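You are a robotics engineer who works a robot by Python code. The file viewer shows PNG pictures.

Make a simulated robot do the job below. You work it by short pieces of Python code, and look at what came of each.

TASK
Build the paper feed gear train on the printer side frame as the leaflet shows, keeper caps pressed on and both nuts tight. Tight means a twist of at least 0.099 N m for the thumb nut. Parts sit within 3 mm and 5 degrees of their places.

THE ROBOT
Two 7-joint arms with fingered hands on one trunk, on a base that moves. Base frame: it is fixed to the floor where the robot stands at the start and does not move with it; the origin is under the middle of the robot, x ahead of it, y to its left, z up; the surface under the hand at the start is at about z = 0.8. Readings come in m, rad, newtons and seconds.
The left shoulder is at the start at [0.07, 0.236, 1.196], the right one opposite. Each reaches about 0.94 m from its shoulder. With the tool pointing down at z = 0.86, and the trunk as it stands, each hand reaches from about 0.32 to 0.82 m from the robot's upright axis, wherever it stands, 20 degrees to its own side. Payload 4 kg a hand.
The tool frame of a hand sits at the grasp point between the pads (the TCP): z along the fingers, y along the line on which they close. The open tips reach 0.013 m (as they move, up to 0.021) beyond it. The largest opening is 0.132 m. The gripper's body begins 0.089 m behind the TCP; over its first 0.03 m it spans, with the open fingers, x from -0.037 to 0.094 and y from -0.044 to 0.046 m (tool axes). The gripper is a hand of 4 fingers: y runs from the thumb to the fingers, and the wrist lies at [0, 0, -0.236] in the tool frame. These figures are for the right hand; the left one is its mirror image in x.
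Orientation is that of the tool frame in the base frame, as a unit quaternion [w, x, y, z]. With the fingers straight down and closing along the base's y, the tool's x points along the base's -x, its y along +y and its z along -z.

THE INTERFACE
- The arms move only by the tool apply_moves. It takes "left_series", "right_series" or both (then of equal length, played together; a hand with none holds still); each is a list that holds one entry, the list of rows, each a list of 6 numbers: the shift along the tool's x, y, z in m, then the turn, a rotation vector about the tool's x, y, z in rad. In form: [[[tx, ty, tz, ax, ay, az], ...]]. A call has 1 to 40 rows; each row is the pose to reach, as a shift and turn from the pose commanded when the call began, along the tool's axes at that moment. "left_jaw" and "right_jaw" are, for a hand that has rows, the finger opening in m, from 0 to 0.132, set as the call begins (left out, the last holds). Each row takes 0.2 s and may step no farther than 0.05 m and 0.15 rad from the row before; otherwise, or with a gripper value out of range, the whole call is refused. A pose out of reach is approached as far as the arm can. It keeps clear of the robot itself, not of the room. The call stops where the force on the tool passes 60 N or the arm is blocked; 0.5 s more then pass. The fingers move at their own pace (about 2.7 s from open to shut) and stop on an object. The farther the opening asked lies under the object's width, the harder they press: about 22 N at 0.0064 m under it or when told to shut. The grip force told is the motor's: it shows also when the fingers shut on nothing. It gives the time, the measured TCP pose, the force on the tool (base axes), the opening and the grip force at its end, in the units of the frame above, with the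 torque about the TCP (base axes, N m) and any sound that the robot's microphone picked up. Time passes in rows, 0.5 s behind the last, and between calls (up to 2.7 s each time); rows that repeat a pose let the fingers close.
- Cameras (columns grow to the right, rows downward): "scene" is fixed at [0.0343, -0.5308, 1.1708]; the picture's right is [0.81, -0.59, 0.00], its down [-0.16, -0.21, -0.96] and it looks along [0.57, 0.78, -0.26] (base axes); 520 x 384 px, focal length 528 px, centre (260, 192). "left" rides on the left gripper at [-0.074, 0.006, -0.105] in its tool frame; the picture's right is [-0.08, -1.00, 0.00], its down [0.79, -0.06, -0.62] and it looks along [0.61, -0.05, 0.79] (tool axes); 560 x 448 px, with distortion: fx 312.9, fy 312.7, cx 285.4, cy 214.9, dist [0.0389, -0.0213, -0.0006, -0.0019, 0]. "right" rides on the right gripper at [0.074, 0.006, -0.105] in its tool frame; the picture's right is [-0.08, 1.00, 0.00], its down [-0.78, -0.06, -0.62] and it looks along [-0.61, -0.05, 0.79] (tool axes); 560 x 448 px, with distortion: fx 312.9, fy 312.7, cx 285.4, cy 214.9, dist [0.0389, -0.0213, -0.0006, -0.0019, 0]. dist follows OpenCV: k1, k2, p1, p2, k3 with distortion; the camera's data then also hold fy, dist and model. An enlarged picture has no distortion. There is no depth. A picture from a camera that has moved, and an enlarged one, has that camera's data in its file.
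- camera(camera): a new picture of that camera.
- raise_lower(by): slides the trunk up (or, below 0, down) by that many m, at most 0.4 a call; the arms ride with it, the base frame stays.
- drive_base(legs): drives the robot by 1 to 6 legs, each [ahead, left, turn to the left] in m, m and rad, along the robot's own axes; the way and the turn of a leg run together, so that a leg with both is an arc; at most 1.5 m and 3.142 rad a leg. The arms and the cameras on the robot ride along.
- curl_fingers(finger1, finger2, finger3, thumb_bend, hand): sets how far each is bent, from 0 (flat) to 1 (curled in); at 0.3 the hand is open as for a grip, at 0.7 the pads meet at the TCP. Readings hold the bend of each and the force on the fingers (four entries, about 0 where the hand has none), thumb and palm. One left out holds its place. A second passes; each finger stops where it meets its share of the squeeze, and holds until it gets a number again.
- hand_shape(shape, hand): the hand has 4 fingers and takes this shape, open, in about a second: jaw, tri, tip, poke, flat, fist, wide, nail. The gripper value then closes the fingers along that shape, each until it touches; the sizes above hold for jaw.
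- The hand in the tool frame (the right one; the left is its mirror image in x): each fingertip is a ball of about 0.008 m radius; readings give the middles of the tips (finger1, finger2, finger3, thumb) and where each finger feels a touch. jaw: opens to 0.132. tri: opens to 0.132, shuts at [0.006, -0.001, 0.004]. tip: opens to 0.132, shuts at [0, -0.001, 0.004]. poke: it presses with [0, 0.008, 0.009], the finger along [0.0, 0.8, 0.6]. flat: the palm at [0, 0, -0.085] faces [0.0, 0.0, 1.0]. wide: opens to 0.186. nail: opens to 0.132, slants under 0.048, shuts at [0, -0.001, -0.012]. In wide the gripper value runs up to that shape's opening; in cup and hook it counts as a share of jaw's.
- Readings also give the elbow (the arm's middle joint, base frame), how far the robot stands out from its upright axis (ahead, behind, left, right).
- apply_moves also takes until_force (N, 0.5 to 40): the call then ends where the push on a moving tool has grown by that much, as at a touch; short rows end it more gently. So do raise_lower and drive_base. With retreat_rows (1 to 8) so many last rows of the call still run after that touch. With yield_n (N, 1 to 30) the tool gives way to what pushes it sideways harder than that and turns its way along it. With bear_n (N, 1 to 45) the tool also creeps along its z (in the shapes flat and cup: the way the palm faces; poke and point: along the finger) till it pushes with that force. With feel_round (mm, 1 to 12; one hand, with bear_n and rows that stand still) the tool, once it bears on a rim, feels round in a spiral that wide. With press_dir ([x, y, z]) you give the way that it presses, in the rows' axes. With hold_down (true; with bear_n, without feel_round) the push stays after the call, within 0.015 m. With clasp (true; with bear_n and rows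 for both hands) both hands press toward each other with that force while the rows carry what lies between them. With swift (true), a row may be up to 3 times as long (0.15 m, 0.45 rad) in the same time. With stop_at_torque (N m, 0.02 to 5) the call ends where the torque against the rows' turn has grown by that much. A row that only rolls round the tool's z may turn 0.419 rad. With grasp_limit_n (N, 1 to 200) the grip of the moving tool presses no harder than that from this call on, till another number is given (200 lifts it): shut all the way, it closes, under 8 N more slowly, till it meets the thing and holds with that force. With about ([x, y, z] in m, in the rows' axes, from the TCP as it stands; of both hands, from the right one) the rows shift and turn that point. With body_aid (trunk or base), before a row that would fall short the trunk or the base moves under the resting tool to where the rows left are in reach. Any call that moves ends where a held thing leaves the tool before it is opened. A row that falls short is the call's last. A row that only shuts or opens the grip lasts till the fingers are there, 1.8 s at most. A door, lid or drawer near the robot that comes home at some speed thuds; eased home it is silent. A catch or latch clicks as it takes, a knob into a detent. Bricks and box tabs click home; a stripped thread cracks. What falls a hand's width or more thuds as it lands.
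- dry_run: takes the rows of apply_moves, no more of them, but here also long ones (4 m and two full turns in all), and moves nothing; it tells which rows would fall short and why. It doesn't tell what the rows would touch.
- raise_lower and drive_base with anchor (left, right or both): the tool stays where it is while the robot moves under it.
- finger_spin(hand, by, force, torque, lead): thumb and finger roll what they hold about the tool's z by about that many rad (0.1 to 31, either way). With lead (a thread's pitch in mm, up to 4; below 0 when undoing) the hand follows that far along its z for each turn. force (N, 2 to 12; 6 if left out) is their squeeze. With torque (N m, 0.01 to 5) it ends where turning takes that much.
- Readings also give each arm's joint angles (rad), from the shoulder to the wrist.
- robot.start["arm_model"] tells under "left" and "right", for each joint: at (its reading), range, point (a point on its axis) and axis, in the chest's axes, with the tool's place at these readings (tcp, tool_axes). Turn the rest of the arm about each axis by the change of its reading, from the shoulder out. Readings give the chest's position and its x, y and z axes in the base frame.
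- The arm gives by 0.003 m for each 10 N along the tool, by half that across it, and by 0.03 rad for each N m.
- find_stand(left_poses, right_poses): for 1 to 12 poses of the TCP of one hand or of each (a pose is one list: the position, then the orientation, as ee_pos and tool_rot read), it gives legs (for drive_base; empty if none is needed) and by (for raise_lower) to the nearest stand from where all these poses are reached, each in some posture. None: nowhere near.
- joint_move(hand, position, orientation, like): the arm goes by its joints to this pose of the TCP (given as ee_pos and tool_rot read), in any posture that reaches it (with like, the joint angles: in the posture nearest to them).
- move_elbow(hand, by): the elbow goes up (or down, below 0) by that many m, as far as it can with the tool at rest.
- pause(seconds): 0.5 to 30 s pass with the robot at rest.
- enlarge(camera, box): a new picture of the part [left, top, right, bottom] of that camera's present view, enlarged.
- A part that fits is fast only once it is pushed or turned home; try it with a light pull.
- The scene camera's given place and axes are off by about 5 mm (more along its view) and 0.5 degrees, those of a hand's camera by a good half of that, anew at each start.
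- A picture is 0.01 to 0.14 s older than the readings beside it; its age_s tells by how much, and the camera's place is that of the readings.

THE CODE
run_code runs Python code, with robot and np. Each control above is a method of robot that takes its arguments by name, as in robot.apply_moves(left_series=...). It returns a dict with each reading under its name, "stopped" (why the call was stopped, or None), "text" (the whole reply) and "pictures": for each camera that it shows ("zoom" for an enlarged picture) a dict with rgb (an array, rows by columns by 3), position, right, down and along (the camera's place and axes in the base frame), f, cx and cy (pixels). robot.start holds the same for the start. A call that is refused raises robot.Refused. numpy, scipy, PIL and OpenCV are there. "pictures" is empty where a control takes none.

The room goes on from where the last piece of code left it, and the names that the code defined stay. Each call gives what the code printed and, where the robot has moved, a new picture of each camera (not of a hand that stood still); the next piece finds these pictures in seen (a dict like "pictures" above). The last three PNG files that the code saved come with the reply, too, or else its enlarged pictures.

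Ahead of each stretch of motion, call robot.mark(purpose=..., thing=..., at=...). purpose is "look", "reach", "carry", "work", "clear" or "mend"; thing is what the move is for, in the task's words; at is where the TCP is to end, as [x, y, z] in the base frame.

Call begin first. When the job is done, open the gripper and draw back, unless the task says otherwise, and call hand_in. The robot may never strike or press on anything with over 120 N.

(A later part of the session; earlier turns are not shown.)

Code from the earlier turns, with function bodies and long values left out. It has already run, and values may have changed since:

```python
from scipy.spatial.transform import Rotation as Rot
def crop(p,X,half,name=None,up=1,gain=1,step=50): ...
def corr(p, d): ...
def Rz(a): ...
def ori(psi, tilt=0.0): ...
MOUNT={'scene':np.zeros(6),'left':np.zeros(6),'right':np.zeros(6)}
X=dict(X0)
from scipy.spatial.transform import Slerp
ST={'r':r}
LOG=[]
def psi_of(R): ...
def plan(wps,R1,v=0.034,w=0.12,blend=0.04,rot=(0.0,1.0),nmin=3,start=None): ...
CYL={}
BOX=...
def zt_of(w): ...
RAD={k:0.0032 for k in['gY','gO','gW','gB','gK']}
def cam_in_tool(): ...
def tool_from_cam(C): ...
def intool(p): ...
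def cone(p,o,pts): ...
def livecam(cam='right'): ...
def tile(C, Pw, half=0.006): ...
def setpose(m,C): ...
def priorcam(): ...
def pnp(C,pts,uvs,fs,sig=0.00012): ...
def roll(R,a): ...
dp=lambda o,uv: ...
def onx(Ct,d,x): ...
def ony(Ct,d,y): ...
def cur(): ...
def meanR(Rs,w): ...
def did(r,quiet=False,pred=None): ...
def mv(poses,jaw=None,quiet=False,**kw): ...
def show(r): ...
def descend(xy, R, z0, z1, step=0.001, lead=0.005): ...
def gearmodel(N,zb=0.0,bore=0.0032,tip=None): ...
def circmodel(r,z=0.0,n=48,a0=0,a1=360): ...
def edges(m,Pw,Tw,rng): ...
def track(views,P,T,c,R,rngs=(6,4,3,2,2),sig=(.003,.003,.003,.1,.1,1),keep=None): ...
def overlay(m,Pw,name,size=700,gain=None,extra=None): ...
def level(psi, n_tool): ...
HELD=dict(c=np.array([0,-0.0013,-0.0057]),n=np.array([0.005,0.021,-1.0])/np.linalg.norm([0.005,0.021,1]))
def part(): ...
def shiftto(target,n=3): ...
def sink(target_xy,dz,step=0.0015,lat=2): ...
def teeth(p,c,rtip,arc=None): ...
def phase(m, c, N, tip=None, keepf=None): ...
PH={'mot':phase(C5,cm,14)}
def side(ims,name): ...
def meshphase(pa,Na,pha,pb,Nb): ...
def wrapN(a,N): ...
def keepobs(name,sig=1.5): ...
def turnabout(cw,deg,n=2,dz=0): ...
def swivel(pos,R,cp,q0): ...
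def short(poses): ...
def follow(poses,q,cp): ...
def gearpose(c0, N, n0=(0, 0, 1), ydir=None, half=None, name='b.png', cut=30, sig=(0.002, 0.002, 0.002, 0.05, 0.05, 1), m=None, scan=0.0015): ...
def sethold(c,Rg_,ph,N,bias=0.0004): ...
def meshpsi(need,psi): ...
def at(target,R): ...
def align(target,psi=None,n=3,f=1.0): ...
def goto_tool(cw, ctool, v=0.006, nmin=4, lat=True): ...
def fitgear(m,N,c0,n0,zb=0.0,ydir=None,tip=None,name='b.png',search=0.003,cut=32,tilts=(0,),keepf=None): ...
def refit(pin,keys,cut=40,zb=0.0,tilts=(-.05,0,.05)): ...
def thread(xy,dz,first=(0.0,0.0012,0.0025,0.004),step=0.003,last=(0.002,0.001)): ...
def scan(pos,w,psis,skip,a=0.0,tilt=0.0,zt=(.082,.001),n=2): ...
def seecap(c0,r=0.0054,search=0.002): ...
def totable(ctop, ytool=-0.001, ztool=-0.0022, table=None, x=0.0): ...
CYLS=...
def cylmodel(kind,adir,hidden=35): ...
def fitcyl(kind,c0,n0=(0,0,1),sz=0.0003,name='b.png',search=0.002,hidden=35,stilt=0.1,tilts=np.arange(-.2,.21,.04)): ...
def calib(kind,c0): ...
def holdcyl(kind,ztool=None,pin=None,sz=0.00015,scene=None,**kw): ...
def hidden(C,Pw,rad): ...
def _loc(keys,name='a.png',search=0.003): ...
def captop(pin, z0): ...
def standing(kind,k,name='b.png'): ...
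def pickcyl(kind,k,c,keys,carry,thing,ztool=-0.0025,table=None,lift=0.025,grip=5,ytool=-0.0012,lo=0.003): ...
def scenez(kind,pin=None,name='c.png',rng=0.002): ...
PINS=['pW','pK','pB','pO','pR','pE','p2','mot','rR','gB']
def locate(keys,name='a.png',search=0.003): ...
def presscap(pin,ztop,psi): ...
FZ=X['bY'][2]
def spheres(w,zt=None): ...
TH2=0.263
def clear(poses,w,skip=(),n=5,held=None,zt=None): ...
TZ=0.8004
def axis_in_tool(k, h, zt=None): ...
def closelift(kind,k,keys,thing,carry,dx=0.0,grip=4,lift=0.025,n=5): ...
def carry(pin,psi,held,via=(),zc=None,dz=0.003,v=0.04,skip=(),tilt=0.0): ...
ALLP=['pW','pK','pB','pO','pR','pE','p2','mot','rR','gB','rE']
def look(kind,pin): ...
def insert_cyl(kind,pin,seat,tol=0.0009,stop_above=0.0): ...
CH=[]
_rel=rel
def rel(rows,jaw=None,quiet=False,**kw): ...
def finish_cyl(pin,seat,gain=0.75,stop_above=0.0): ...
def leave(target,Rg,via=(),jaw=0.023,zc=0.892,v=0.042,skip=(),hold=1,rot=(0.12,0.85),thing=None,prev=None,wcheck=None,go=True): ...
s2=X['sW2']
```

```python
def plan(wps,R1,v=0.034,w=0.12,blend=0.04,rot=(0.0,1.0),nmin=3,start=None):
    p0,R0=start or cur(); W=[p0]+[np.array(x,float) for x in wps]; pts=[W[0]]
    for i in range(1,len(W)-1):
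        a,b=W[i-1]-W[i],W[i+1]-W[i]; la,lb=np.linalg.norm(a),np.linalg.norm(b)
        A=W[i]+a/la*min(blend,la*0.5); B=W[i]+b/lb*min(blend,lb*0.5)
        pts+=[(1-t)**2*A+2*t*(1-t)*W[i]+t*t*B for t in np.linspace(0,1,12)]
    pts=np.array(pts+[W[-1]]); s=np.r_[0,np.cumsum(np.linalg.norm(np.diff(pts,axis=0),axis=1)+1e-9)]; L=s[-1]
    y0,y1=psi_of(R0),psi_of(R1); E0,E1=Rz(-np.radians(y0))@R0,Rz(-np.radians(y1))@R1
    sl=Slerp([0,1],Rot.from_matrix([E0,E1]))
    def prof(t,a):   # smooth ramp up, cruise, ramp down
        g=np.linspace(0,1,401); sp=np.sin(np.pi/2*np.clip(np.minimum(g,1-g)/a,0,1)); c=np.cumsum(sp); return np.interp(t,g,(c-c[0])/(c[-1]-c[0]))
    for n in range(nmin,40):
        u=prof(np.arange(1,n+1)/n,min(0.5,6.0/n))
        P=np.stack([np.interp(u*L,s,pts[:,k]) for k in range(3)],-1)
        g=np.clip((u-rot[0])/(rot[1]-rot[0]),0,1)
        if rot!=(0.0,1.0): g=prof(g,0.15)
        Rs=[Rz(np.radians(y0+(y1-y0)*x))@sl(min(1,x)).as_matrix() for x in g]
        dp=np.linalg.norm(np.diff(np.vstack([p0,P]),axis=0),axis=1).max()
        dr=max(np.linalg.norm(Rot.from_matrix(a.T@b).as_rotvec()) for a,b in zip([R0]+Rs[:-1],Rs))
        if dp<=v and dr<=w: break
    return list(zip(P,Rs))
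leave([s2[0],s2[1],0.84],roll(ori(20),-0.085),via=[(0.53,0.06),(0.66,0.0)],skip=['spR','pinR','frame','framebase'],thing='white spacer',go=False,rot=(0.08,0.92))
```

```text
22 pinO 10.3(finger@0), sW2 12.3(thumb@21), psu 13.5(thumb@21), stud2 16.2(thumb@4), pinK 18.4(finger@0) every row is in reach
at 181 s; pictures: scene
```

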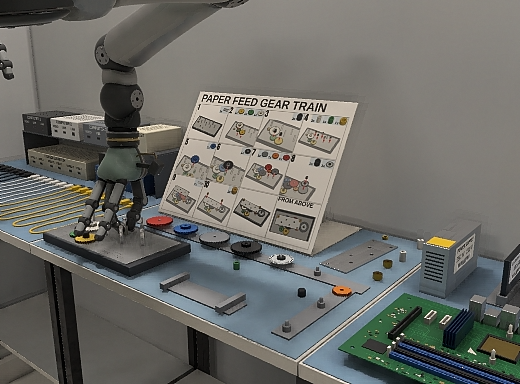

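```python
np.set_printoptions(precision=4,suppress=True,linewidth=200)
for k,v in X.items(): print(k,v,RAD.get(k))
print(CYL); print(BOX); print(CYLS); print(PH); print(HELD); print(ALLP,PINS); print(TZ,FZ,TH2)
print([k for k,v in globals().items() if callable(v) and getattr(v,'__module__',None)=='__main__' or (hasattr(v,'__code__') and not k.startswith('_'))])
```

```text
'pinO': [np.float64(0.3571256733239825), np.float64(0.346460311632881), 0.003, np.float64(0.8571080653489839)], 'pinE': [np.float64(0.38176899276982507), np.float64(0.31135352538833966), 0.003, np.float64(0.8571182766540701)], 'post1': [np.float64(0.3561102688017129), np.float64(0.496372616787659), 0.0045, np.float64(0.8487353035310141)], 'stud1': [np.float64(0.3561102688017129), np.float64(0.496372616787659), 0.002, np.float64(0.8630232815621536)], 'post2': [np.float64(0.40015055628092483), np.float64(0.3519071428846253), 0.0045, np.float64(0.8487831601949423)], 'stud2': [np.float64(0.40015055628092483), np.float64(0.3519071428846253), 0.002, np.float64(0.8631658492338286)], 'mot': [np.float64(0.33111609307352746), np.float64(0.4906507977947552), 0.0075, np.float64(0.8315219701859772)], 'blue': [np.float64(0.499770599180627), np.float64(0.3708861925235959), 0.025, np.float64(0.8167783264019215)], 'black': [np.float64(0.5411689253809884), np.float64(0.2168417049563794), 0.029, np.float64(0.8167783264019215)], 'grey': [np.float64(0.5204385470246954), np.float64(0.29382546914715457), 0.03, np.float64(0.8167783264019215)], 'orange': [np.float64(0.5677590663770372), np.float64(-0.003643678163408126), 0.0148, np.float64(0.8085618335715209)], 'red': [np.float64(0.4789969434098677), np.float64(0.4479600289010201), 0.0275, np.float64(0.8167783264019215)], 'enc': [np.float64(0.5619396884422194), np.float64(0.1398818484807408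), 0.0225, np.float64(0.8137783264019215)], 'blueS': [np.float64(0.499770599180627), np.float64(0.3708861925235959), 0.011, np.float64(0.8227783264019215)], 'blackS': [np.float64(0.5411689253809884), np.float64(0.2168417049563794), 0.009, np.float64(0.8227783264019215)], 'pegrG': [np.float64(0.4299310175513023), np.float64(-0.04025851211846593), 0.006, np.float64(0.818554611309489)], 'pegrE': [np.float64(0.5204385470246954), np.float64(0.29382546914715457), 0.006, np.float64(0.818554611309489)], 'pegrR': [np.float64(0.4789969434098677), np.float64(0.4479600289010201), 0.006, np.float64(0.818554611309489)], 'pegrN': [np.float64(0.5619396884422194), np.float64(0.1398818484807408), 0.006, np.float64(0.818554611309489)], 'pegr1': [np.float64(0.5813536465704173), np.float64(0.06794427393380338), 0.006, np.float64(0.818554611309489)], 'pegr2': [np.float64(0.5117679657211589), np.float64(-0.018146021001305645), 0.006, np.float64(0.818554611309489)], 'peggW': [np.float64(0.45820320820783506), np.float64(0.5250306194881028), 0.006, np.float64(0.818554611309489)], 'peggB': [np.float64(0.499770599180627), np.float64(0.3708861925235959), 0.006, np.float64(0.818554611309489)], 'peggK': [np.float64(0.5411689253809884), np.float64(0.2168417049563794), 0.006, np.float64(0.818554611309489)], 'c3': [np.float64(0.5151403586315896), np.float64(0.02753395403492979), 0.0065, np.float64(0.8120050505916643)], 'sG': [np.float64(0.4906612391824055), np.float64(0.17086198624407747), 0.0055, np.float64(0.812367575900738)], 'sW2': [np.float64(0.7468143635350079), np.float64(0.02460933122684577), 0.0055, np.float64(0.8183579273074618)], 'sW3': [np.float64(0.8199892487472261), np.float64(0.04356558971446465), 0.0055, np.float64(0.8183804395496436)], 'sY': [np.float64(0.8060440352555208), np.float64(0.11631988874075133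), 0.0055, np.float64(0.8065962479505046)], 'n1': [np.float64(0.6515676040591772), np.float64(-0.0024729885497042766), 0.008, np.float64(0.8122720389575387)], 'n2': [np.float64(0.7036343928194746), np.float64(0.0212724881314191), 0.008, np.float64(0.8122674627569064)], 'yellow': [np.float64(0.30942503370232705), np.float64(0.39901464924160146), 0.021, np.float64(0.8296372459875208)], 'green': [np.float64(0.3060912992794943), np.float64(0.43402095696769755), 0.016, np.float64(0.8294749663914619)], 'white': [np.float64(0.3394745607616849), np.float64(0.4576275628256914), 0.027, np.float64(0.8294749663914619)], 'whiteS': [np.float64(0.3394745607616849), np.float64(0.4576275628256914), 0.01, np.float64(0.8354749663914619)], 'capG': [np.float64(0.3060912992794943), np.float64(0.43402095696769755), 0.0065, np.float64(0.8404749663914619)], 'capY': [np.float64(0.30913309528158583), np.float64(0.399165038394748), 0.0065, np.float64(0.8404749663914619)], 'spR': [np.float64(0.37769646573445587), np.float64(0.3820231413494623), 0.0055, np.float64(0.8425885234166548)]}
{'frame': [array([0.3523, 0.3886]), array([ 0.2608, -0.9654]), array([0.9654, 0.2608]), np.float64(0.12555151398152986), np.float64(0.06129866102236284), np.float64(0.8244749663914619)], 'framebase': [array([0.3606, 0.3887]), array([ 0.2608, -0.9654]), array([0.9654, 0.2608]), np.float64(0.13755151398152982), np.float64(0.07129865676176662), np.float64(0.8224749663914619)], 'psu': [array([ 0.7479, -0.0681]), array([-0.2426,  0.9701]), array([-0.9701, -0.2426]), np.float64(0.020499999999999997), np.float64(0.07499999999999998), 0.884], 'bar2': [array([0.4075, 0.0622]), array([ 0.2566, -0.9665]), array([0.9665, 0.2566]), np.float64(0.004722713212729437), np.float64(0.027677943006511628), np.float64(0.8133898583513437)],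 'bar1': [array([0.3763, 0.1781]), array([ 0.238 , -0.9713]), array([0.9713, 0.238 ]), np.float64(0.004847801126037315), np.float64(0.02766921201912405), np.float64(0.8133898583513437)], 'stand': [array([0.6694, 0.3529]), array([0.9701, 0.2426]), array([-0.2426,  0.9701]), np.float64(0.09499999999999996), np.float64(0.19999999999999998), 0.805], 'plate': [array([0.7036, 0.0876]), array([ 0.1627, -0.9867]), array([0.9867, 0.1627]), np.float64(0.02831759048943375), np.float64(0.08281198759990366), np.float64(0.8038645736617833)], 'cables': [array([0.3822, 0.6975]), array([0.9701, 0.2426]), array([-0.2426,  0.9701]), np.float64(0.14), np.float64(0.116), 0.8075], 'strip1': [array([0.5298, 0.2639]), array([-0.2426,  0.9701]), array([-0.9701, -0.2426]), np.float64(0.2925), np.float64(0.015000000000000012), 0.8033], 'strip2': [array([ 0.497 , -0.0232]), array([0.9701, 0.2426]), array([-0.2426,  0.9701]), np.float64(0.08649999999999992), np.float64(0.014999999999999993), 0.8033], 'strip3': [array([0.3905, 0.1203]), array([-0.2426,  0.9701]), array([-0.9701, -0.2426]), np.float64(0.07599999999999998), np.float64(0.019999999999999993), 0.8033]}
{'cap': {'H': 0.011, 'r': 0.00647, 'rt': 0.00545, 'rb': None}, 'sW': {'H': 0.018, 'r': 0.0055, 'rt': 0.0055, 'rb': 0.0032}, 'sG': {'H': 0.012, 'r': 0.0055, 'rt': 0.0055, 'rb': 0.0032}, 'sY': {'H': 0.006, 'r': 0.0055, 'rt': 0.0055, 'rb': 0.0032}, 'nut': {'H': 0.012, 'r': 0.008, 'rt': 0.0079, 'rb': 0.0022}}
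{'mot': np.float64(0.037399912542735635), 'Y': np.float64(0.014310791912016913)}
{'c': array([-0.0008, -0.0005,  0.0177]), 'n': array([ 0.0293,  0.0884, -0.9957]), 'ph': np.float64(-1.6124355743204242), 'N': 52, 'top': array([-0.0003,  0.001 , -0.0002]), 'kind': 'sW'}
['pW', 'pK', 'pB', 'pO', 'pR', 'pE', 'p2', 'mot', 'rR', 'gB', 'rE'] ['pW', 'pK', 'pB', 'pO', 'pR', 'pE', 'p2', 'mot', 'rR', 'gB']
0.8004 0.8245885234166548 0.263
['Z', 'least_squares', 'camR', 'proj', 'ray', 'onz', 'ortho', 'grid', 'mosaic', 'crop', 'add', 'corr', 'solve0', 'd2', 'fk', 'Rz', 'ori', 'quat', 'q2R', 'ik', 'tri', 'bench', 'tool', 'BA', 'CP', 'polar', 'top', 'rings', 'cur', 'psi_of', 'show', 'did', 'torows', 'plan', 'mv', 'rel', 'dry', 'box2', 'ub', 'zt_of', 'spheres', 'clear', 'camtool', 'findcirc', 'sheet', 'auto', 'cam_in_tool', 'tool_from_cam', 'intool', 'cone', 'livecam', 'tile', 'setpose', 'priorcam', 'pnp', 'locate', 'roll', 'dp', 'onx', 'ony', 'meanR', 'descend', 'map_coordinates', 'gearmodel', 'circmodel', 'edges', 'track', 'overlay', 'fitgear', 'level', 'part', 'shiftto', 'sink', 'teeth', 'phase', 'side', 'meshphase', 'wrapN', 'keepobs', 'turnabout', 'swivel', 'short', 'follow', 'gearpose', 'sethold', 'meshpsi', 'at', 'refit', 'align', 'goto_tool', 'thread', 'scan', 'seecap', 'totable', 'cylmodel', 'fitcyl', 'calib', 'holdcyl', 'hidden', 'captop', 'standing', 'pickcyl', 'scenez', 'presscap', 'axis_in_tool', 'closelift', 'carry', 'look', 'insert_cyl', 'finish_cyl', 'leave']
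at 181 s; pictures: none, as the robot has not moved
```

```python
s2=X['sW2']
r=leave([s2[0],s2[1],0.84],roll(ori(20),-0.085),via=[(0.53,0.06),(0.66,0.0)],skip=['spR','pinR','frame','framebase'],thing='white spacer',prev='white spacer',rot=(0.08,0.92))
locate(['sW2','sW3','sY','n1','n2','hK','hO','hR','h2'])
print(axis_in_tool('sW2',0.013))
print({k:X[k] for k in ['sW2','sW3','sY','n1','n2','pR','pO','pE','pK','pB','pW','p1','p2','h1','h2','hW','hB','hK','hR','hO']})
```

```text
22 pinO 10.3(finger@0), sW2 12.3(thumb@21), psu 13.5(thumb@21), stud2 16.2(thumb@4), pinK 18.4(finger@0) every row is in reach
t=187.4 | pos [0.7478 0.0232 0.8385] psi 20.2 z [-0.024  0.079] | F [-0.2, -0.4, -0.3] T [0.0, 0.02, 0.0] | open 0.0203 grip 0.1 ff [0.0, 0.1, 0.0, 0.1, 0.1]
located [0.748  0.0238 0.8397] z [-0.026   0.0779] psi 20.21 ['sW2', 'sW3', 'n2', 'hK', 'hR'] shift [-0.2  0.2 -0.3] max res 0.11
   located minus aim (mm): [ 1.1 -0.8 -0.3] turn (mrad) [-1.8 -3.3  3.4]
[ 0.001  -0.001   0.0263]
{'sW2': array([0.7467, 0.0246, 0.8184]), 'sW3': array([0.82  , 0.0436, 0.8184]), 'sY': array([0.806 , 0.1163, 0.8066]), 'n1': array([ 0.6516, -0.0025,  0.8123]), 'n2': array([0.7036, 0.0213, 0.8123]), 'pR': array([0.3777, 0.382 , 0.8572]), 'pO': array([0.3572, 0.3465, 0.8572]), 'pE': array([0.3818, 0.3114, 0.8572]), 'pK': array([0.349 , 0.402 , 0.8572]), 'pB': array([0.3651, 0.4365, 0.8572]), 'pW': array([0.3398, 0.4576, 0.8571]), 'p1': array([0.3565, 0.4963, 0.8631]), 'p2': array([0.4003, 0.3519, 0.8632]), 'h1': array([0.6272, 0.0896, 0.8034]), 'h2': array([0.7754, 0.1186, 0.8034]), 'hW': array([0.6637, 0.0692, 0.8034]), 'hB': array([0.6875, 0.0921, 0.8035]), 'hK': array([0.7202, 0.0728, 0.8034]), 'hR': array([0.7431, 0.0993, 0.8034]), 'hO': array([0.7761, 0.0752, 0.8034])}
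at 187 s; pictures: scene, right, a.png
```

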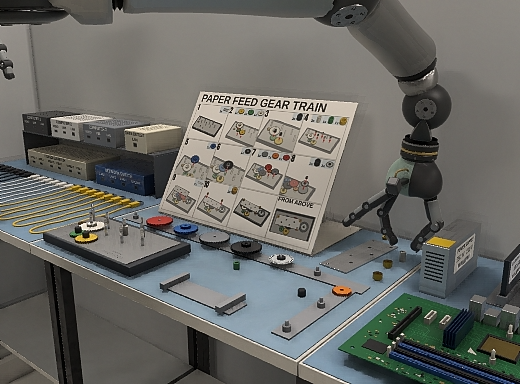

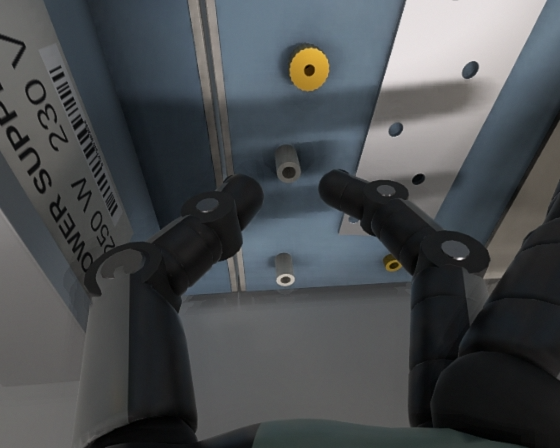

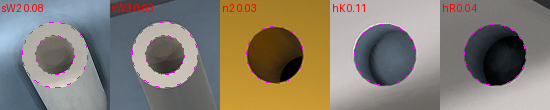

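```python
x,y=X['sW2'][:2]
way=goto_tool([x,y,TZ+0.013],[0,-0.0005,0.005],v=0.007)
print(clear(way,0.021,skip=['sW2'],zt=(.092,-.004)))
r=mv(way,until_force=3)
locate(['sW2','sW3','sY','n1','n2','hK','hO','hR','h2'])
print(axis_in_tool('sW2',0.013))
```

```text
psu 13.4(thumb@0), plate 14.7(finger@4), n2 25.3(finger@4), leaflet 35.5(spare@0), stand 39.9(spare@4)
t=188.8 | pos [0.746  0.026  0.8184] psi 20.2 z [-0.026  0.079] | F [0.4, 1.7, 0.6] T [0.0, 0.02, -0.01] | open 0.0203 grip 0.0 ff [0.0, 0.0, 0.1, 0.0, 0.0]
located [0.7458 0.0244 0.8189] z [-0.0266  0.0782] psi 20.19 ['sW2', 'sW3', 'n2', 'hK', 'hO', 'hR'] shift [-0.3 -0.2 -0.9] max res 0.08
   located minus aim (mm): [-0.9 -0.3  0.5] turn (mrad) [ 0.3  0.6 -0.2]
[-0.0009 -0.0006  0.0055]
at 189 s; pictures: scene, right, a.png
```

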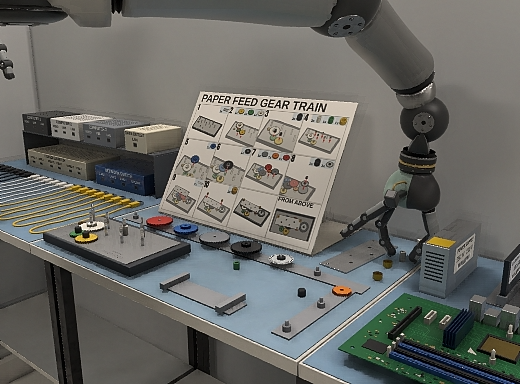

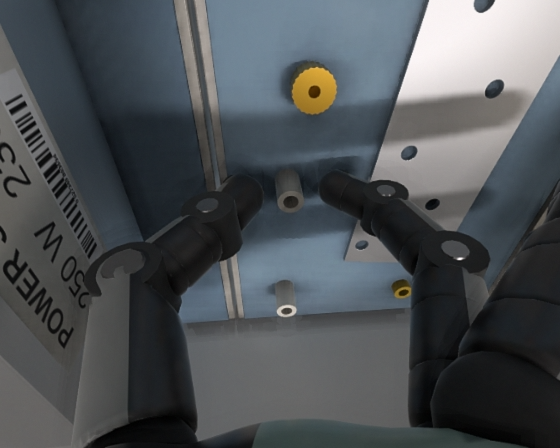

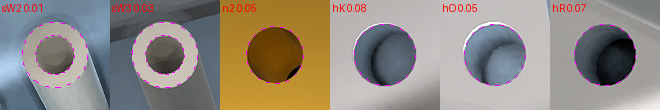

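```python
keys=['sW2','sW3','sY','n1','n2','hK','hO','hR','h2']
ok=closelift('sW','sW2',keys,'white spacer',[*X['pO'][:2],0.843],dx=-0.0006)
print(ok)
for psi in (95,105,115,125):
    Rp=level(psi,HELD['n']); p=at([*X['pO'][:2],FZ],Rp); print(psi,clear([(p,Rp)],0.021,skip=['pinO'],zt=(.082,.001),n=4))
```

```text
t=190.9 | pos [0.746  0.0246 0.8194] psi 20.2 z [-0.024  0.079] | F [0.0, 0.7, -0.2] T [-0.01, 0.03, 0.0] | open 0.0063 grip 3.8 ff [0.0, 4.3, 0.1, 0.1, 4.2]
    ['right_mean force: [-0.43, 0.26, 0.04]', 'right_touch: [-, [-0.0006, 0.0059, 0.0051], -, [0.0001, -0.0045, 0.0041]]']
t=192.4 | pos [0.7475 0.0254 0.8448] psi 20.2 z [-0.024  0.079] | F [0.5, -0.6, -0.8] T [-0.02, 0.0, 0.0] | open 0.0063 grip 4.1 ff [0.0, 4.3, 0.0, 0.1, 4.4]
    ['right_touch: [-, [-0.0006, 0.0055, 0.0049], -, [0.0007, -0.0048, 0.0037]]']
located [0.747  0.0245 0.8436] z [-0.0256  0.0781] psi 20.20 ['sW3', 'n2', 'hK', 'hR'] shift [-0.5 -0.2 -0.2] max res 0.10
   located minus aim (mm): [ 0.8 -0.1 -0.5] turn (mrad) [-0.6  0.8  0.5]
held top [ 0.0003  0.0006 -0.0002] mouth [ 0.0006 -0.0015  0.0177] n [-0.0118  0.1135] world n [-0.0025  0.0326] res 0.05 
True
95 stud2 -3.6(thumb@0), frame 2.0(thumb@0), post2 2.2(thumb@0), framebase 4.0(thumb@0)
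105 stud2 -2.5(thumb@0), frame 2.0(thumb@0), post2 2.7(thumb@0), framebase 4.0(thumb@0)
115 stud2 1.4(thumb@0), frame 2.0(thumb@0), framebase 4.0(thumb@0), post2 4.9(thumb@0)
125 frame 2.0(thumb@0), framebase 4.0(thumb@0), pinR 4.5(thumb@0), spR 6.0(thumb@0)
at 192 s; pictures: scene, right, a.png, b.png
```

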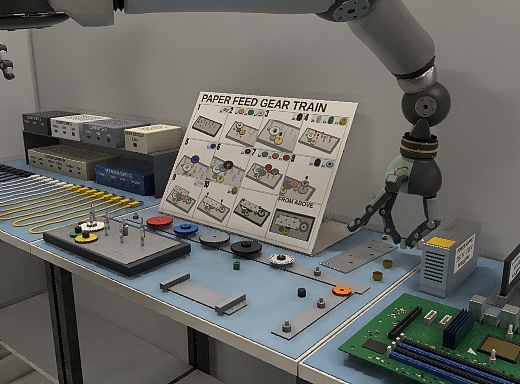

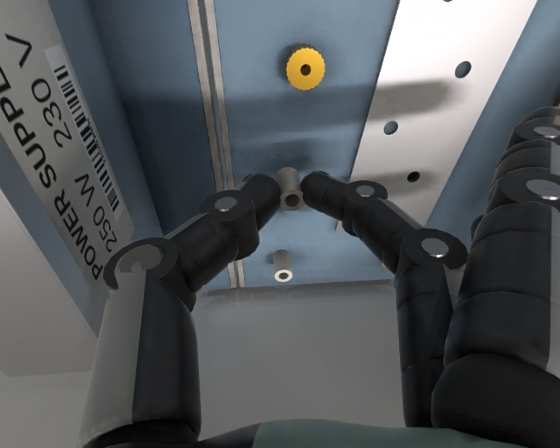

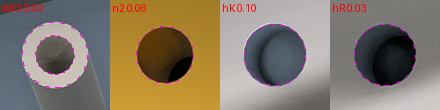

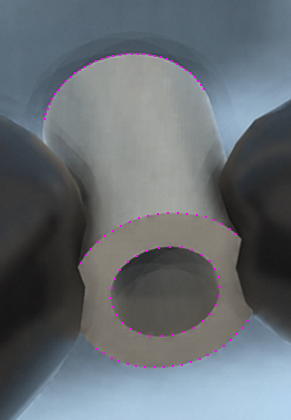

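```python
for psi in (40,50,60,70,75,120,130,135,140,150,160):
    Rp=level(psi,HELD['n']); p=at([*X['pO'][:2],FZ],Rp); print(psi,clear([(p,Rp)],0.021,skip=['pinO','frame','framebase'],zt=(.082,.001),n=4))
```

```text
40 pinE -0.9(thumb@0), capG 9.1(spare@0), pinK 10.0(spare@0), capY 10.8(spare@0)
50 pinE 1.6(thumb@0), capG 7.3(spare@0), capY 7.3(spare@0), pinY 12.9(spare@0)
60 capY 4.4(spare@0), pinE 5.9(thumb@0), pinY 10.0(spare@0), stud2 11.6(thumb@0)
70 stud2 6.1(thumb@0), post2 7.7(thumb@0), capY 9.1(spare@0), pinE 10.6(thumb@0)
75 stud2 3.4(thumb@0), post2 6.0(thumb@0), pinE 12.9(thumb@0), capY 13.7(spare@0)
120 stud2 3.9(thumb@0), post2 6.4(thumb@0), pinR 6.6(thumb@0), spR 7.6(thumb@0)
130 pinR 2.4(thumb@0), spR 4.5(thumb@0), stud2 9.3(thumb@0), post2 10.1(thumb@0)
135 pinR 0.5(thumb@0), spR 3.3(thumb@0), stud2 12.1(thumb@0), post2 12.2(thumb@0)
140 pinR -1.1(thumb@0), spR 2.5(thumb@0), post2 14.4(thumb@0), stud2 15.0(thumb@0)
150 pinR -2.4(thumb@0), spR 1.8(thumb@0), post2 18.8(thumb@0), stud2 20.1(thumb@0)
160 pinR -1.2(thumb@0), spR 2.6(thumb@0), pinK 17.2(thumb@0), pinE 22.3(finger@0)
at 192 s; pictures: none, as the robot has not moved
```

```python
for psi in (63,65,67):
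    Rp=level(psi,HELD['n']); p=at([*X['pO'][:2],FZ],Rp); print(psi,clear([(p,Rp)],0.021,skip=['pinO','frame','framebase'],zt=(.082,.001),n=4))
way=carry('pO',66,(0.0055,0.018),via=[(0.66,0.0),(0.53,0.06)])
if way:
    r=mv(way); look('sW','pO')
```

```text
63 capY 5.1(spare@0), pinE 7.3(thumb@0), stud2 9.9(thumb@0), post2 10.4(thumb@0)
65 capY 5.9(spare@0), pinE 8.3(thumb@0), stud2 8.8(thumb@0), post2 9.6(thumb@0)
67 capY 7.0(spare@0), stud2 7.7(thumb@0), post2 8.8(thumb@0), pinE 9.3(thumb@0)
20 leaflet 18.1(spare@3), pinE 20.1(held@16), psu 20.5(thumb@0), stud2 22.6(thumb@19), post2 27.3(thumb@19) every row is in reach
t=197.4 | pos [0.3584 0.3488 0.8796] psi 65.8 z [-0.099  0.057] | F [0.3, -1.3, 0.1] T [-0.02, 0.0, -0.02] | open 0.0062 grip 3.4 ff [0.0, 4.2, 0.0, 0.0, 4.2]
    ['right_touch: [-, [-0.0001, 0.0064, 0.0049], -, [-0.0003, -0.0053, 0.0046]]']
located [0.3582 0.35   0.8797] z [-0.0999  0.0598] psi 65.85 ['pW', 'pB', 'pR', 'pE', 'gB'] shift [0.9 1.3 0.2] max res 0.06
   located minus aim (mm): [0.3 3.4 1.8] turn (mrad) [ 2.5  1.2 -3.6]
held top [ 0.0001  0.0005 -0.0002] mouth [ 0.0003 -0.0014  0.0177] n [-0.0111  0.1104] world n [ 0.0038 -0.0044] res 0.03 ('mouth - pin', array([0.34, 3.66, 4.77]))
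along the ray -0.8 mm top [-0.0004  0.0005  0.0005] ('mouth - pin', array([0.49, 4.12, 4.13]))
at 197 s; pictures: scene, right, a.png, b.png, c.png
```

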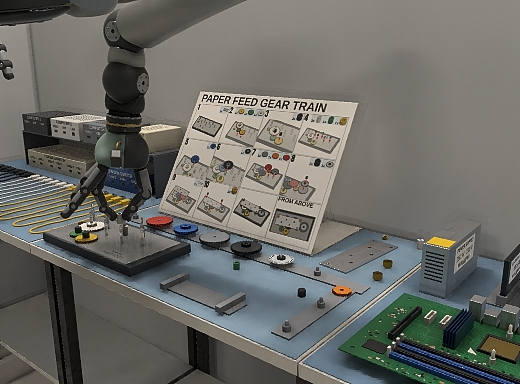

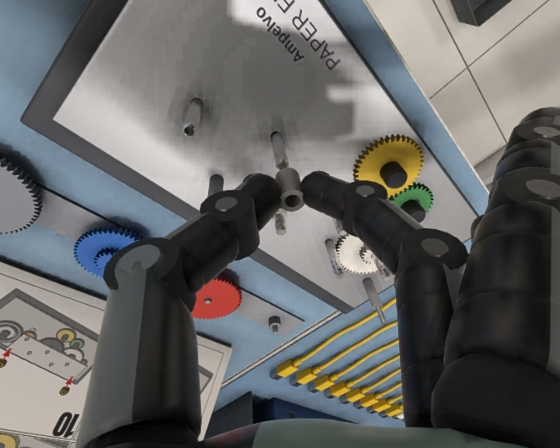

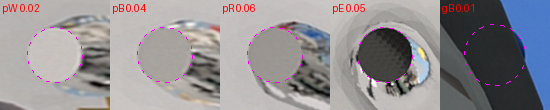

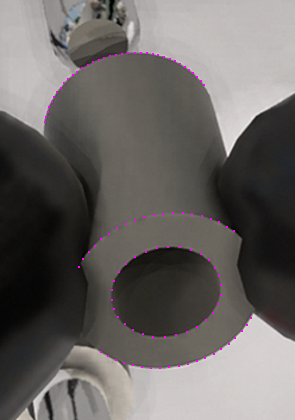

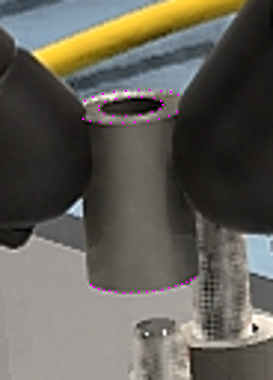

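```python
ALL0=list(ALLP)
ALLP[:]=['pW','pK','pB','pO','pR','pE','p2','mot']
look('sW','pO')
ok=insert_cyl('sW','pO',FZ)
```

```text
located [0.3582 0.35   0.8796] z [-0.1004  0.06  ] psi 65.83 ['pW', 'pB', 'pE'] shift [ 0.3  0.2 -0. ] max res 0.05
   located minus aim (mm): [0.3 3.4 1.7] turn (mrad) [ 2.7  1.8 -3.8]
held top [-0.      0.0005 -0.    ] mouth [ 0.0002 -0.0015  0.0179] n [-0.0125  0.1109] world n [ 0.0044 -0.0032] res 0.05 ('mouth - pin', array([0.39, 3.77, 4.54]))
along the ray -0.5 mm top [-0.0003  0.0005  0.0004] ('mouth - pin', array([0.48, 4.05, 4.14]))
located [0.3589 0.3448 0.8756] z [-0.0983  0.0596] psi 65.78 ['pW', 'pB', 'pR', 'pE'] shift [-0.4  0.1 -0.2] max res 0.03
   located minus aim (mm): [ 1.2 -1.1 -0.8] turn (mrad) [-0.5 -2.  -1. ]
held top [ 0.      0.0005 -0.0001] mouth [ 0.0002 -0.0015  0.0178] n [-0.0123  0.1103] world n [ 0.0028 -0.0031] res 0.04 ('mouth - pin', array([ 1.13, -1.49,  0.59]))
along the ray -0.4 mm top [-0.0002  0.0005  0.0002] ('mouth - pin', array([ 1.2 , -1.26,  0.27]))
still off
at 198 s; pictures: scene, right, a.png, b.png, c.png
```

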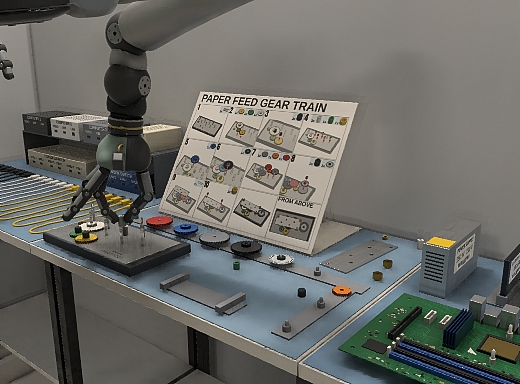

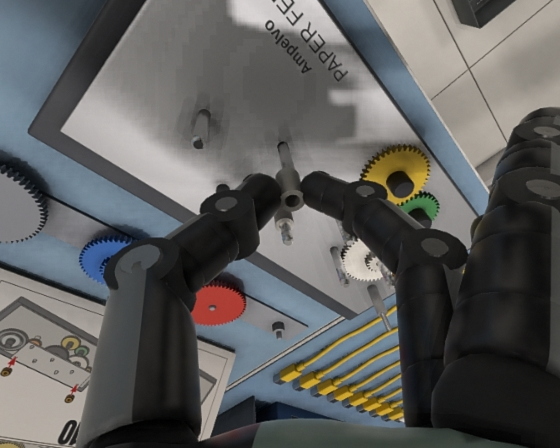

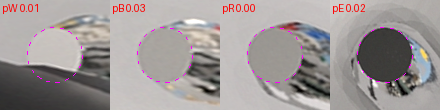

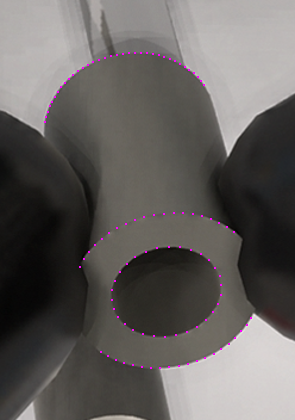

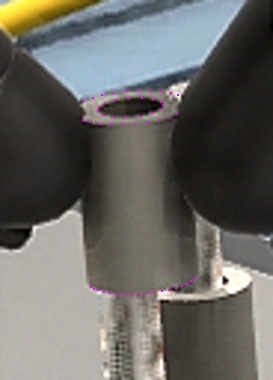

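```python
def finish_cyl(pin,seat,gain=0.8,stop_above=0.0,first=(0.0001,0.0011,0.0024,0.0045)):
    e=(part()-X[pin])[:2]
    r=mv(thread(X[pin][:2]+e*(1-gain),part()[2]-seat-stop_above,first=first),until_force=2.5)
    locate([k for k in ALLP if k!=pin]); print('mouth - pin',((part()-X[pin])*1000).round(1),'above seat %.1f'%((part()[2]-seat)*1000))
    C=corr(livecam('scene'),MOUNT['scene']); m=tile(C,part()+[0,0,0.012],0.02); crop(m,part()+[0,0,0.012],(120,90),'c.png',2.2,1.4,0)
finish_cyl('pO',FZ)
```

```text
t=201.6 | pos [0.3582 0.345  0.8418] psi 65.8 z [-0.102  0.058] | F [0.2, -0.7, 2.3] T [-0.02, 0.0, 0.01] | open 0.0061 grip 3.5 ff [0.1, 4.4, 0.0, 0.1, 4.5]
    ['right_touch: [-, [-0.0003, 0.006, 0.0053], -, [0.0, -0.0052, 0.004]]']
located [0.3574 0.3459 0.8424] z [-0.1014  0.0597] psi 65.79 ['pK', 'pB', 'pR', 'pE'] shift [ 0.5 -0.1 -0.7] max res 0.06
   located minus aim (mm): [-0.5  0.1 -0.3] turn (mrad) [0.1 3.  0.4]
mouth - pin [ -0.4  -0.1 -32.9] above seat -0.3
at 202 s; pictures: scene, right, a.png, c.png
```

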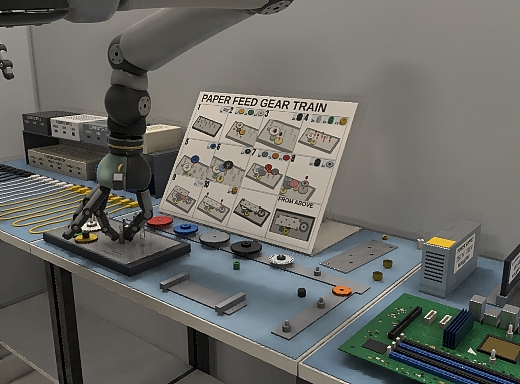

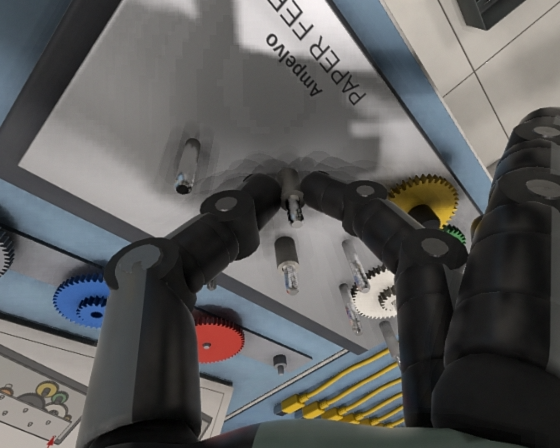

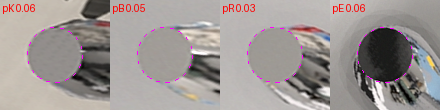

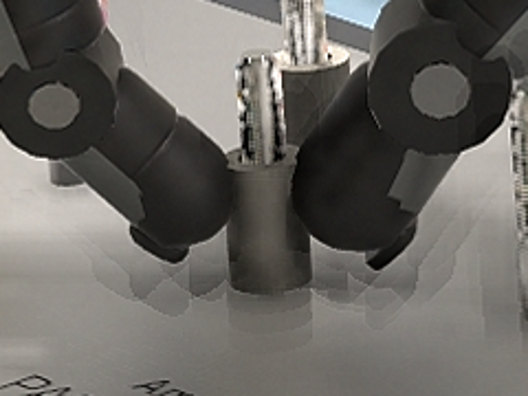

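```python
CYL['spO']=[X['pO'][0],X['pO'][1],0.0055,FZ+0.018]
s3=X['sW3']
for tilt in (8,11,14,17):
  for psi in (15,20,25,30,35):
    R=roll(ori(psi,tilt),-0.09); p=np.array([s3[0],s3[1],TZ+0.013])-R@[0,-0.0005,0.005]
    print(tilt,psi,clear([(p,R)],0.021,skip=['sW3'],zt=(.085,-.001),n=3), short([(p+[0,0,0.0],R)])[:30])
```

```text
8 15 plate 11.8(spare@0), psu 18.7(thumb@0), sY 19.3(spare@0) | wall -6.0(sidebox) every row is in reach
8 20 plate 11.8(spare@0), sY 17.4(spare@0), psu 20.2(thumb@0) | wall -6.8(sidebox) every row is in reach
8 25 plate 11.8(spare@0), sY 16.8(spare@0), psu 21.9(thumb@0) | wall -7.4(sidebox) every row is in reach
8 30 plate 11.8(spare@0), sY 17.4(spare@0), psu 23.9(thumb@0) | wall -7.8(sidebox) every row is in reach
8 35 plate 11.8(spare@0), sY 19.3(spare@0), psu 22.5(cam@0) | wall -8.0(sidebox) every row is in reach
11 15 plate 10.5(spare@0), psu 17.5(thumb@0), sY 19.9(spare@0) | wall 0.5(sidebox) every row is in reach
11 20 plate 10.5(spare@0), sY 18.2(spare@0), psu 18.4(thumb@0) | wall -0.3(sidebox) every row is in reach
11 25 plate 10.5(spare@0), sY 17.8(spare@0), psu 19.2(thumb@0) | wall -1.0(sidebox) every row is in reach
11 30 plate 10.5(spare@0), sY 18.5(spare@0), psu 20.7(thumb@0) | wall -1.5(sidebox) every row is in reach
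11 35 plate 10.5(spare@0), psu 17.8(cam@0), sY 20.5(spare@0) | wall -1.9(sidebox) every row is in reach
14 15 plate 9.1(spare@0), psu 16.4(thumb@0), sY 20.5(spare@0) | wall 7.1(sidebox) every row is in reach
14 20 plate 9.1(spare@0), psu 16.7(thumb@0), sY 19.1(spare@0) | wall 6.2(sidebox) every row is in reach
14 25 plate 9.1(spare@0), psu 16.9(thumb@0), sY 18.8(spare@0) | wall 5.5(sidebox) every row is in reach
14 30 plate 9.1(spare@0), psu 17.8(thumb@0), sY 19.6(spare@0) | wall 4.9(sidebox) every row is in reach
14 35 plate 9.1(spare@0), psu 13.3(cam@0), sY 21.6(spare@0) | wall 4.3(sidebox) every row is in reach
17 15 plate 7.7(spare@0), psu 15.6(thumb@0), sY 21.1(spare@0) | wall 8.3(spare) every row is in reach
17 20 plate 7.7(spare@0), psu 15.4(thumb@0), sY 19.8(spare@0) | wall 12.9(sidebox) every row is in reach
17 25 plate 7.7(spare@0), psu 14.9(thumb@0), sY 19.7(spare@0) | wall 12.0(sidebox) every row is in reach
17 30 plate 7.7(spare@0), psu 15.2(thumb@0), sY 20.6(spare@0) | wall 11.3(sidebox) every row is in reach
17 35 plate 7.7(spare@0), psu 9.0(cam@0), sY 22.8(spare@0) | wall 10.6(sidebox) every row is in reach
at 202 s; pictures: scene
```

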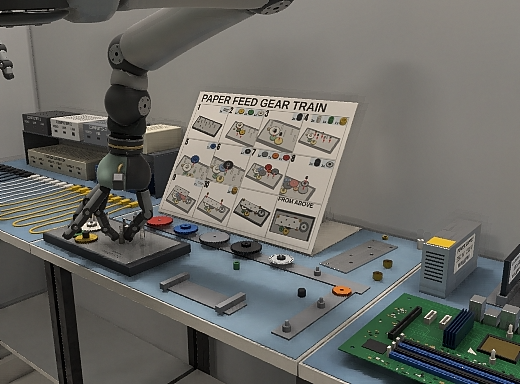

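```python
R3=roll(ori(22,16),-0.09); p3=np.array([s3[0],s3[1],TZ+0.013])-R3@[0,-0.0005,0.005]
t3=p3+[-0.002,-0.0005,0.022]
r=leave(t3,R3,via=[(0.52,0.07),(0.66,0.005)],skip=['spO','pinO','frame','framebase'],thing='white spacer',prev='white spacer',rot=(0.1,0.85))
if r:
    locate(['sW3','sY','n1','n2','hK','hO','hR','h2','hB'])
    print(axis_in_tool('sW3',0.013), X['sW3'])
```

```text
22 pinE 7.6(thumb@0), stud2 9.1(thumb@0), post2 9.6(thumb@0), sW3 12.3(thumb@21), psu 15.4(thumb@20) | wall 12.4(sidebox) every row is in reach
t=208.0 | pos [0.8158 0.0433 0.841 ] psi 23.4 z [0.222 0.188] | F [1.3, 0.1, 0.7] T [-0.02, 0.01, -0.02] | open 0.0214 grip 0.2 ff [0.0, 0.0, 0.0, 0.0, 0.0]
located [0.8165 0.0426 0.8425] z [0.2238 0.1872] psi 23.39 ['sW3', 'sY', 'hO', 'hR', 'h2'] shift [-0.4  1.6 -1. ] max res 0.18
   located minus aim (mm): [-0.2  0.   2.2] turn (mrad) [ 1.3 -2.9 -0.9]
[ 0.0048 -0.0029  0.0287] [0.8198 0.0436 0.8184]
at 208 s; pictures: scene, right, a.png
```

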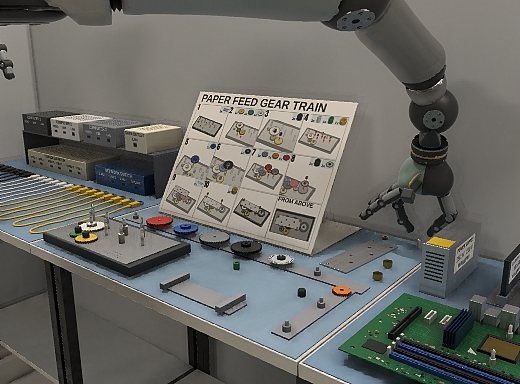

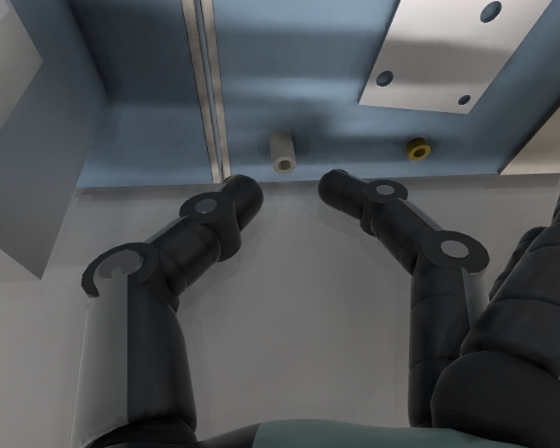

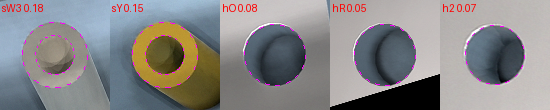

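```python
C=ST['C']
# foot of the wall / bench edge as seen from here
for uv in [(100,187),(200,184),(300,181),(450,177)]:
    pass
csY=standing('sY','sY','b.png')
x,y=X['sW3'][:2]
way=goto_tool([x,y,TZ+0.013],[0,-0.0005,0.005],v=0.007)
print(clear(way,0.021,skip=['sW3'],zt=(.092,-.004)))
r=mv(way,until_force=3)
locate(['sW3','sY','hO','hR','h2'])
print(axis_in_tool('sW3',0.013))
```

```text
sY at [0.8062 0.1164 0.8066] moved [0.2 0.  0. ] res 0.01
plate 11.6(spare@5), psu 15.5(thumb@5), sY 24.9(spare@5), stand 41.0(spare@5), n2 67.3(cam@5) | wall 10.9(sidebox)
t=209.6 | pos [0.8186 0.0443 0.8171] psi 23.4 z [0.222 0.188] | F [0.7, -0.1, 0.1] T [0.0, 0.0, 0.01] | open 0.0217 grip 0.0 ff [0.0, 0.0, 0.1, 0.1, 0.1]
located [0.8185 0.0432 0.8178] z [0.2236 0.1878] psi 23.41 ['sW3', 'sY', 'hO', 'hR', 'h2'] shift [-0.2  0.  -0.7] max res 0.10
   located minus aim (mm): [ 0.   0.1 -0.4] turn (mrad) [0.5 0.1 0.3]
[ 0.     -0.0005  0.0045]
at 210 s; pictures: scene, right, b.png, a.png
```

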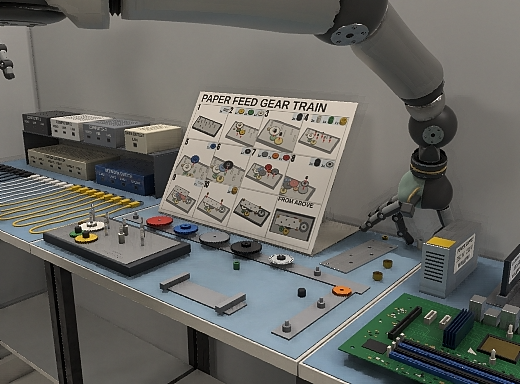

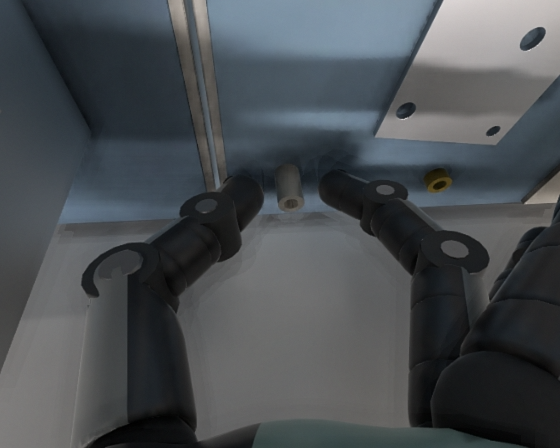

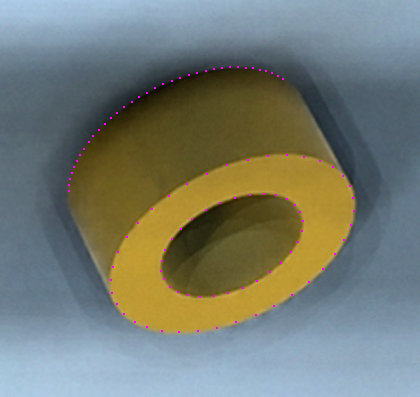

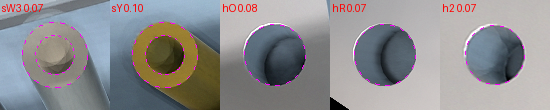

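```python
ok=closelift('sW','sW3',['sW3','sY','hO','hR','h2'],'white spacer',[*X['pE'][:2],0.843])
print(ok)
for psi in (30,45,60,75,90,105,120):
    Rp=level(psi,HELD['n']); p=at([*X['pE'][:2],FZ],Rp); print(psi,clear([(p,Rp)],0.021,skip=['pinE'],zt=(.082,.001),n=4))
```

```text
t=211.9 | pos [0.8187 0.0444 0.8169] psi 23.4 z [0.222 0.188] | F [0.3, 0.0, 0.3] T [-0.02, 0.03, -0.02] | open 0.009 grip 3.7 ff [0.0, 3.7, 0.1, 0.1, 3.7]
    ['right_mean force: [-0.03, -0.24, 0.03]', 'right_touch: [-, [0.0003, 0.0049, 0.0033], -, [0.0005, -0.0062, 0.0043]]']
t=213.3 | pos [0.8191 0.0446 0.8411] psi 23.4 z [0.222 0.188] | F [0.3, 1.0, 0.1] T [-0.03, 0.01, 0.0] | open 0.009 grip 4.0 ff [0.0, 3.7, 0.1, 0.1, 3.7]
    ['right_touch: [-, [-0.0002, 0.0044, 0.005], -, [0.0001, -0.0062, 0.0044]]']
located [0.8186 0.0436 0.8419] z [0.2235 0.1878] psi 23.47 ['sY', 'hO', 'h2'] shift [-0.1 -0.3 -0.8] max res 0.13
   located minus aim (mm): [ 0.  -0.  -0.5] turn (mrad) [-0.3 -0.9  0.5]
held top [-0.0012 -0.0002 -0.0013] mouth [ 0.0037 -0.0017  0.016 ] n [-0.2722  0.0848] world n [-0.0056 -0.0045] res 0.04 
True
30 pinO -2.7(finger@0), pinK 1.1(spare@0), spO 1.4(finger@0), frame 1.4(thumb@0)
45 frame 1.4(thumb@0), pinO 2.1(finger@0), framebase 3.4(thumb@0), spO 3.7(finger@0)
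60 frame 1.4(thumb@0), framebase 3.4(thumb@0), spO 9.1(finger@0), pinO 9.9(finger@0)
75 frame 1.4(thumb@0), framebase 3.4(thumb@0), spO 15.1(finger@0), pinO 17.6(finger@0)
90 frame 1.4(thumb@0), framebase 3.4(thumb@0), spO 20.5(finger@0), pinO 22.9(finger@0)
105 frame 1.4(thumb@0), framebase 3.4(thumb@0), post2 21.0(thumb@0), stud2 23.5(thumb@0)
120 frame 1.4(thumb@0), framebase 3.4(thumb@0), post2 16.0(thumb@0), stud2 18.5(thumb@0)
at 213 s; pictures: scene, right, a.png, b.png
```

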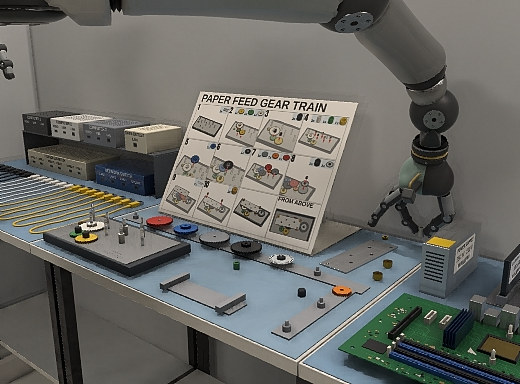

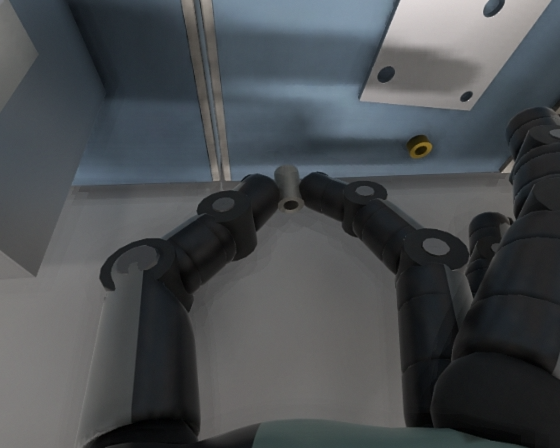

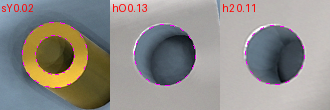

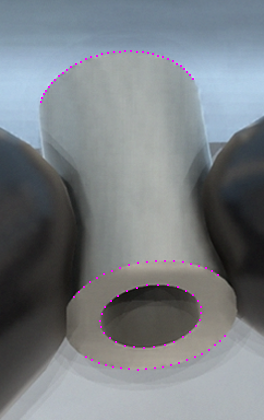

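```python
way=carry('pE',68,(0.0055,0.017),via=[(0.66,0.005),(0.52,0.07)])
if way:
    r=mv(way); look('sW','pE')
```

```text
21 leaflet 20.5(spare@4), psu 21.0(thumb@0), pinO 23.7(finger@20), spO 30.6(finger@20), stud2 34.0(held@20) | wall 11.6(sidebox) every row is in reach
t=218.7 | pos [0.3818 0.3097 0.877 ] psi 68.9 z [0.019 0.283] | F [0.3, -0.1, 0.8] T [0.02, 0.04, 0.03] | open 0.0089 grip 4.1 ff [0.1, 3.6, 0.1, 0.0, 3.6]
    ['right_touch: [-, [0.0001, 0.0045, 0.0039], -, [0.0001, -0.0051, 0.0042]]']
located [0.3821 0.3107 0.8774] z [0.0189 0.2835] psi 68.88 ['pR', 'p2'] shift [-0.2  1.   0. ] max res 0.04
   located minus aim (mm): [ 0.9 -0.   0.8] turn (mrad) [-0.7  3.5  3.7]
held top [-0.0015 -0.0002 -0.0012] mouth [ 0.0034 -0.0017  0.016 ] n [-0.2723  0.0823] world n [ 0.0059 -0.    ] res 0.03 ('mouth - pin', array([0.92, 0.18, 3.78]))
along the ray -0.7 mm top [-0.0019 -0.0002 -0.0007] ('mouth - pin', array([1.1 , 0.71, 3.35]))
at 219 s; pictures: scene, right, a.png, b.png, c.png
```

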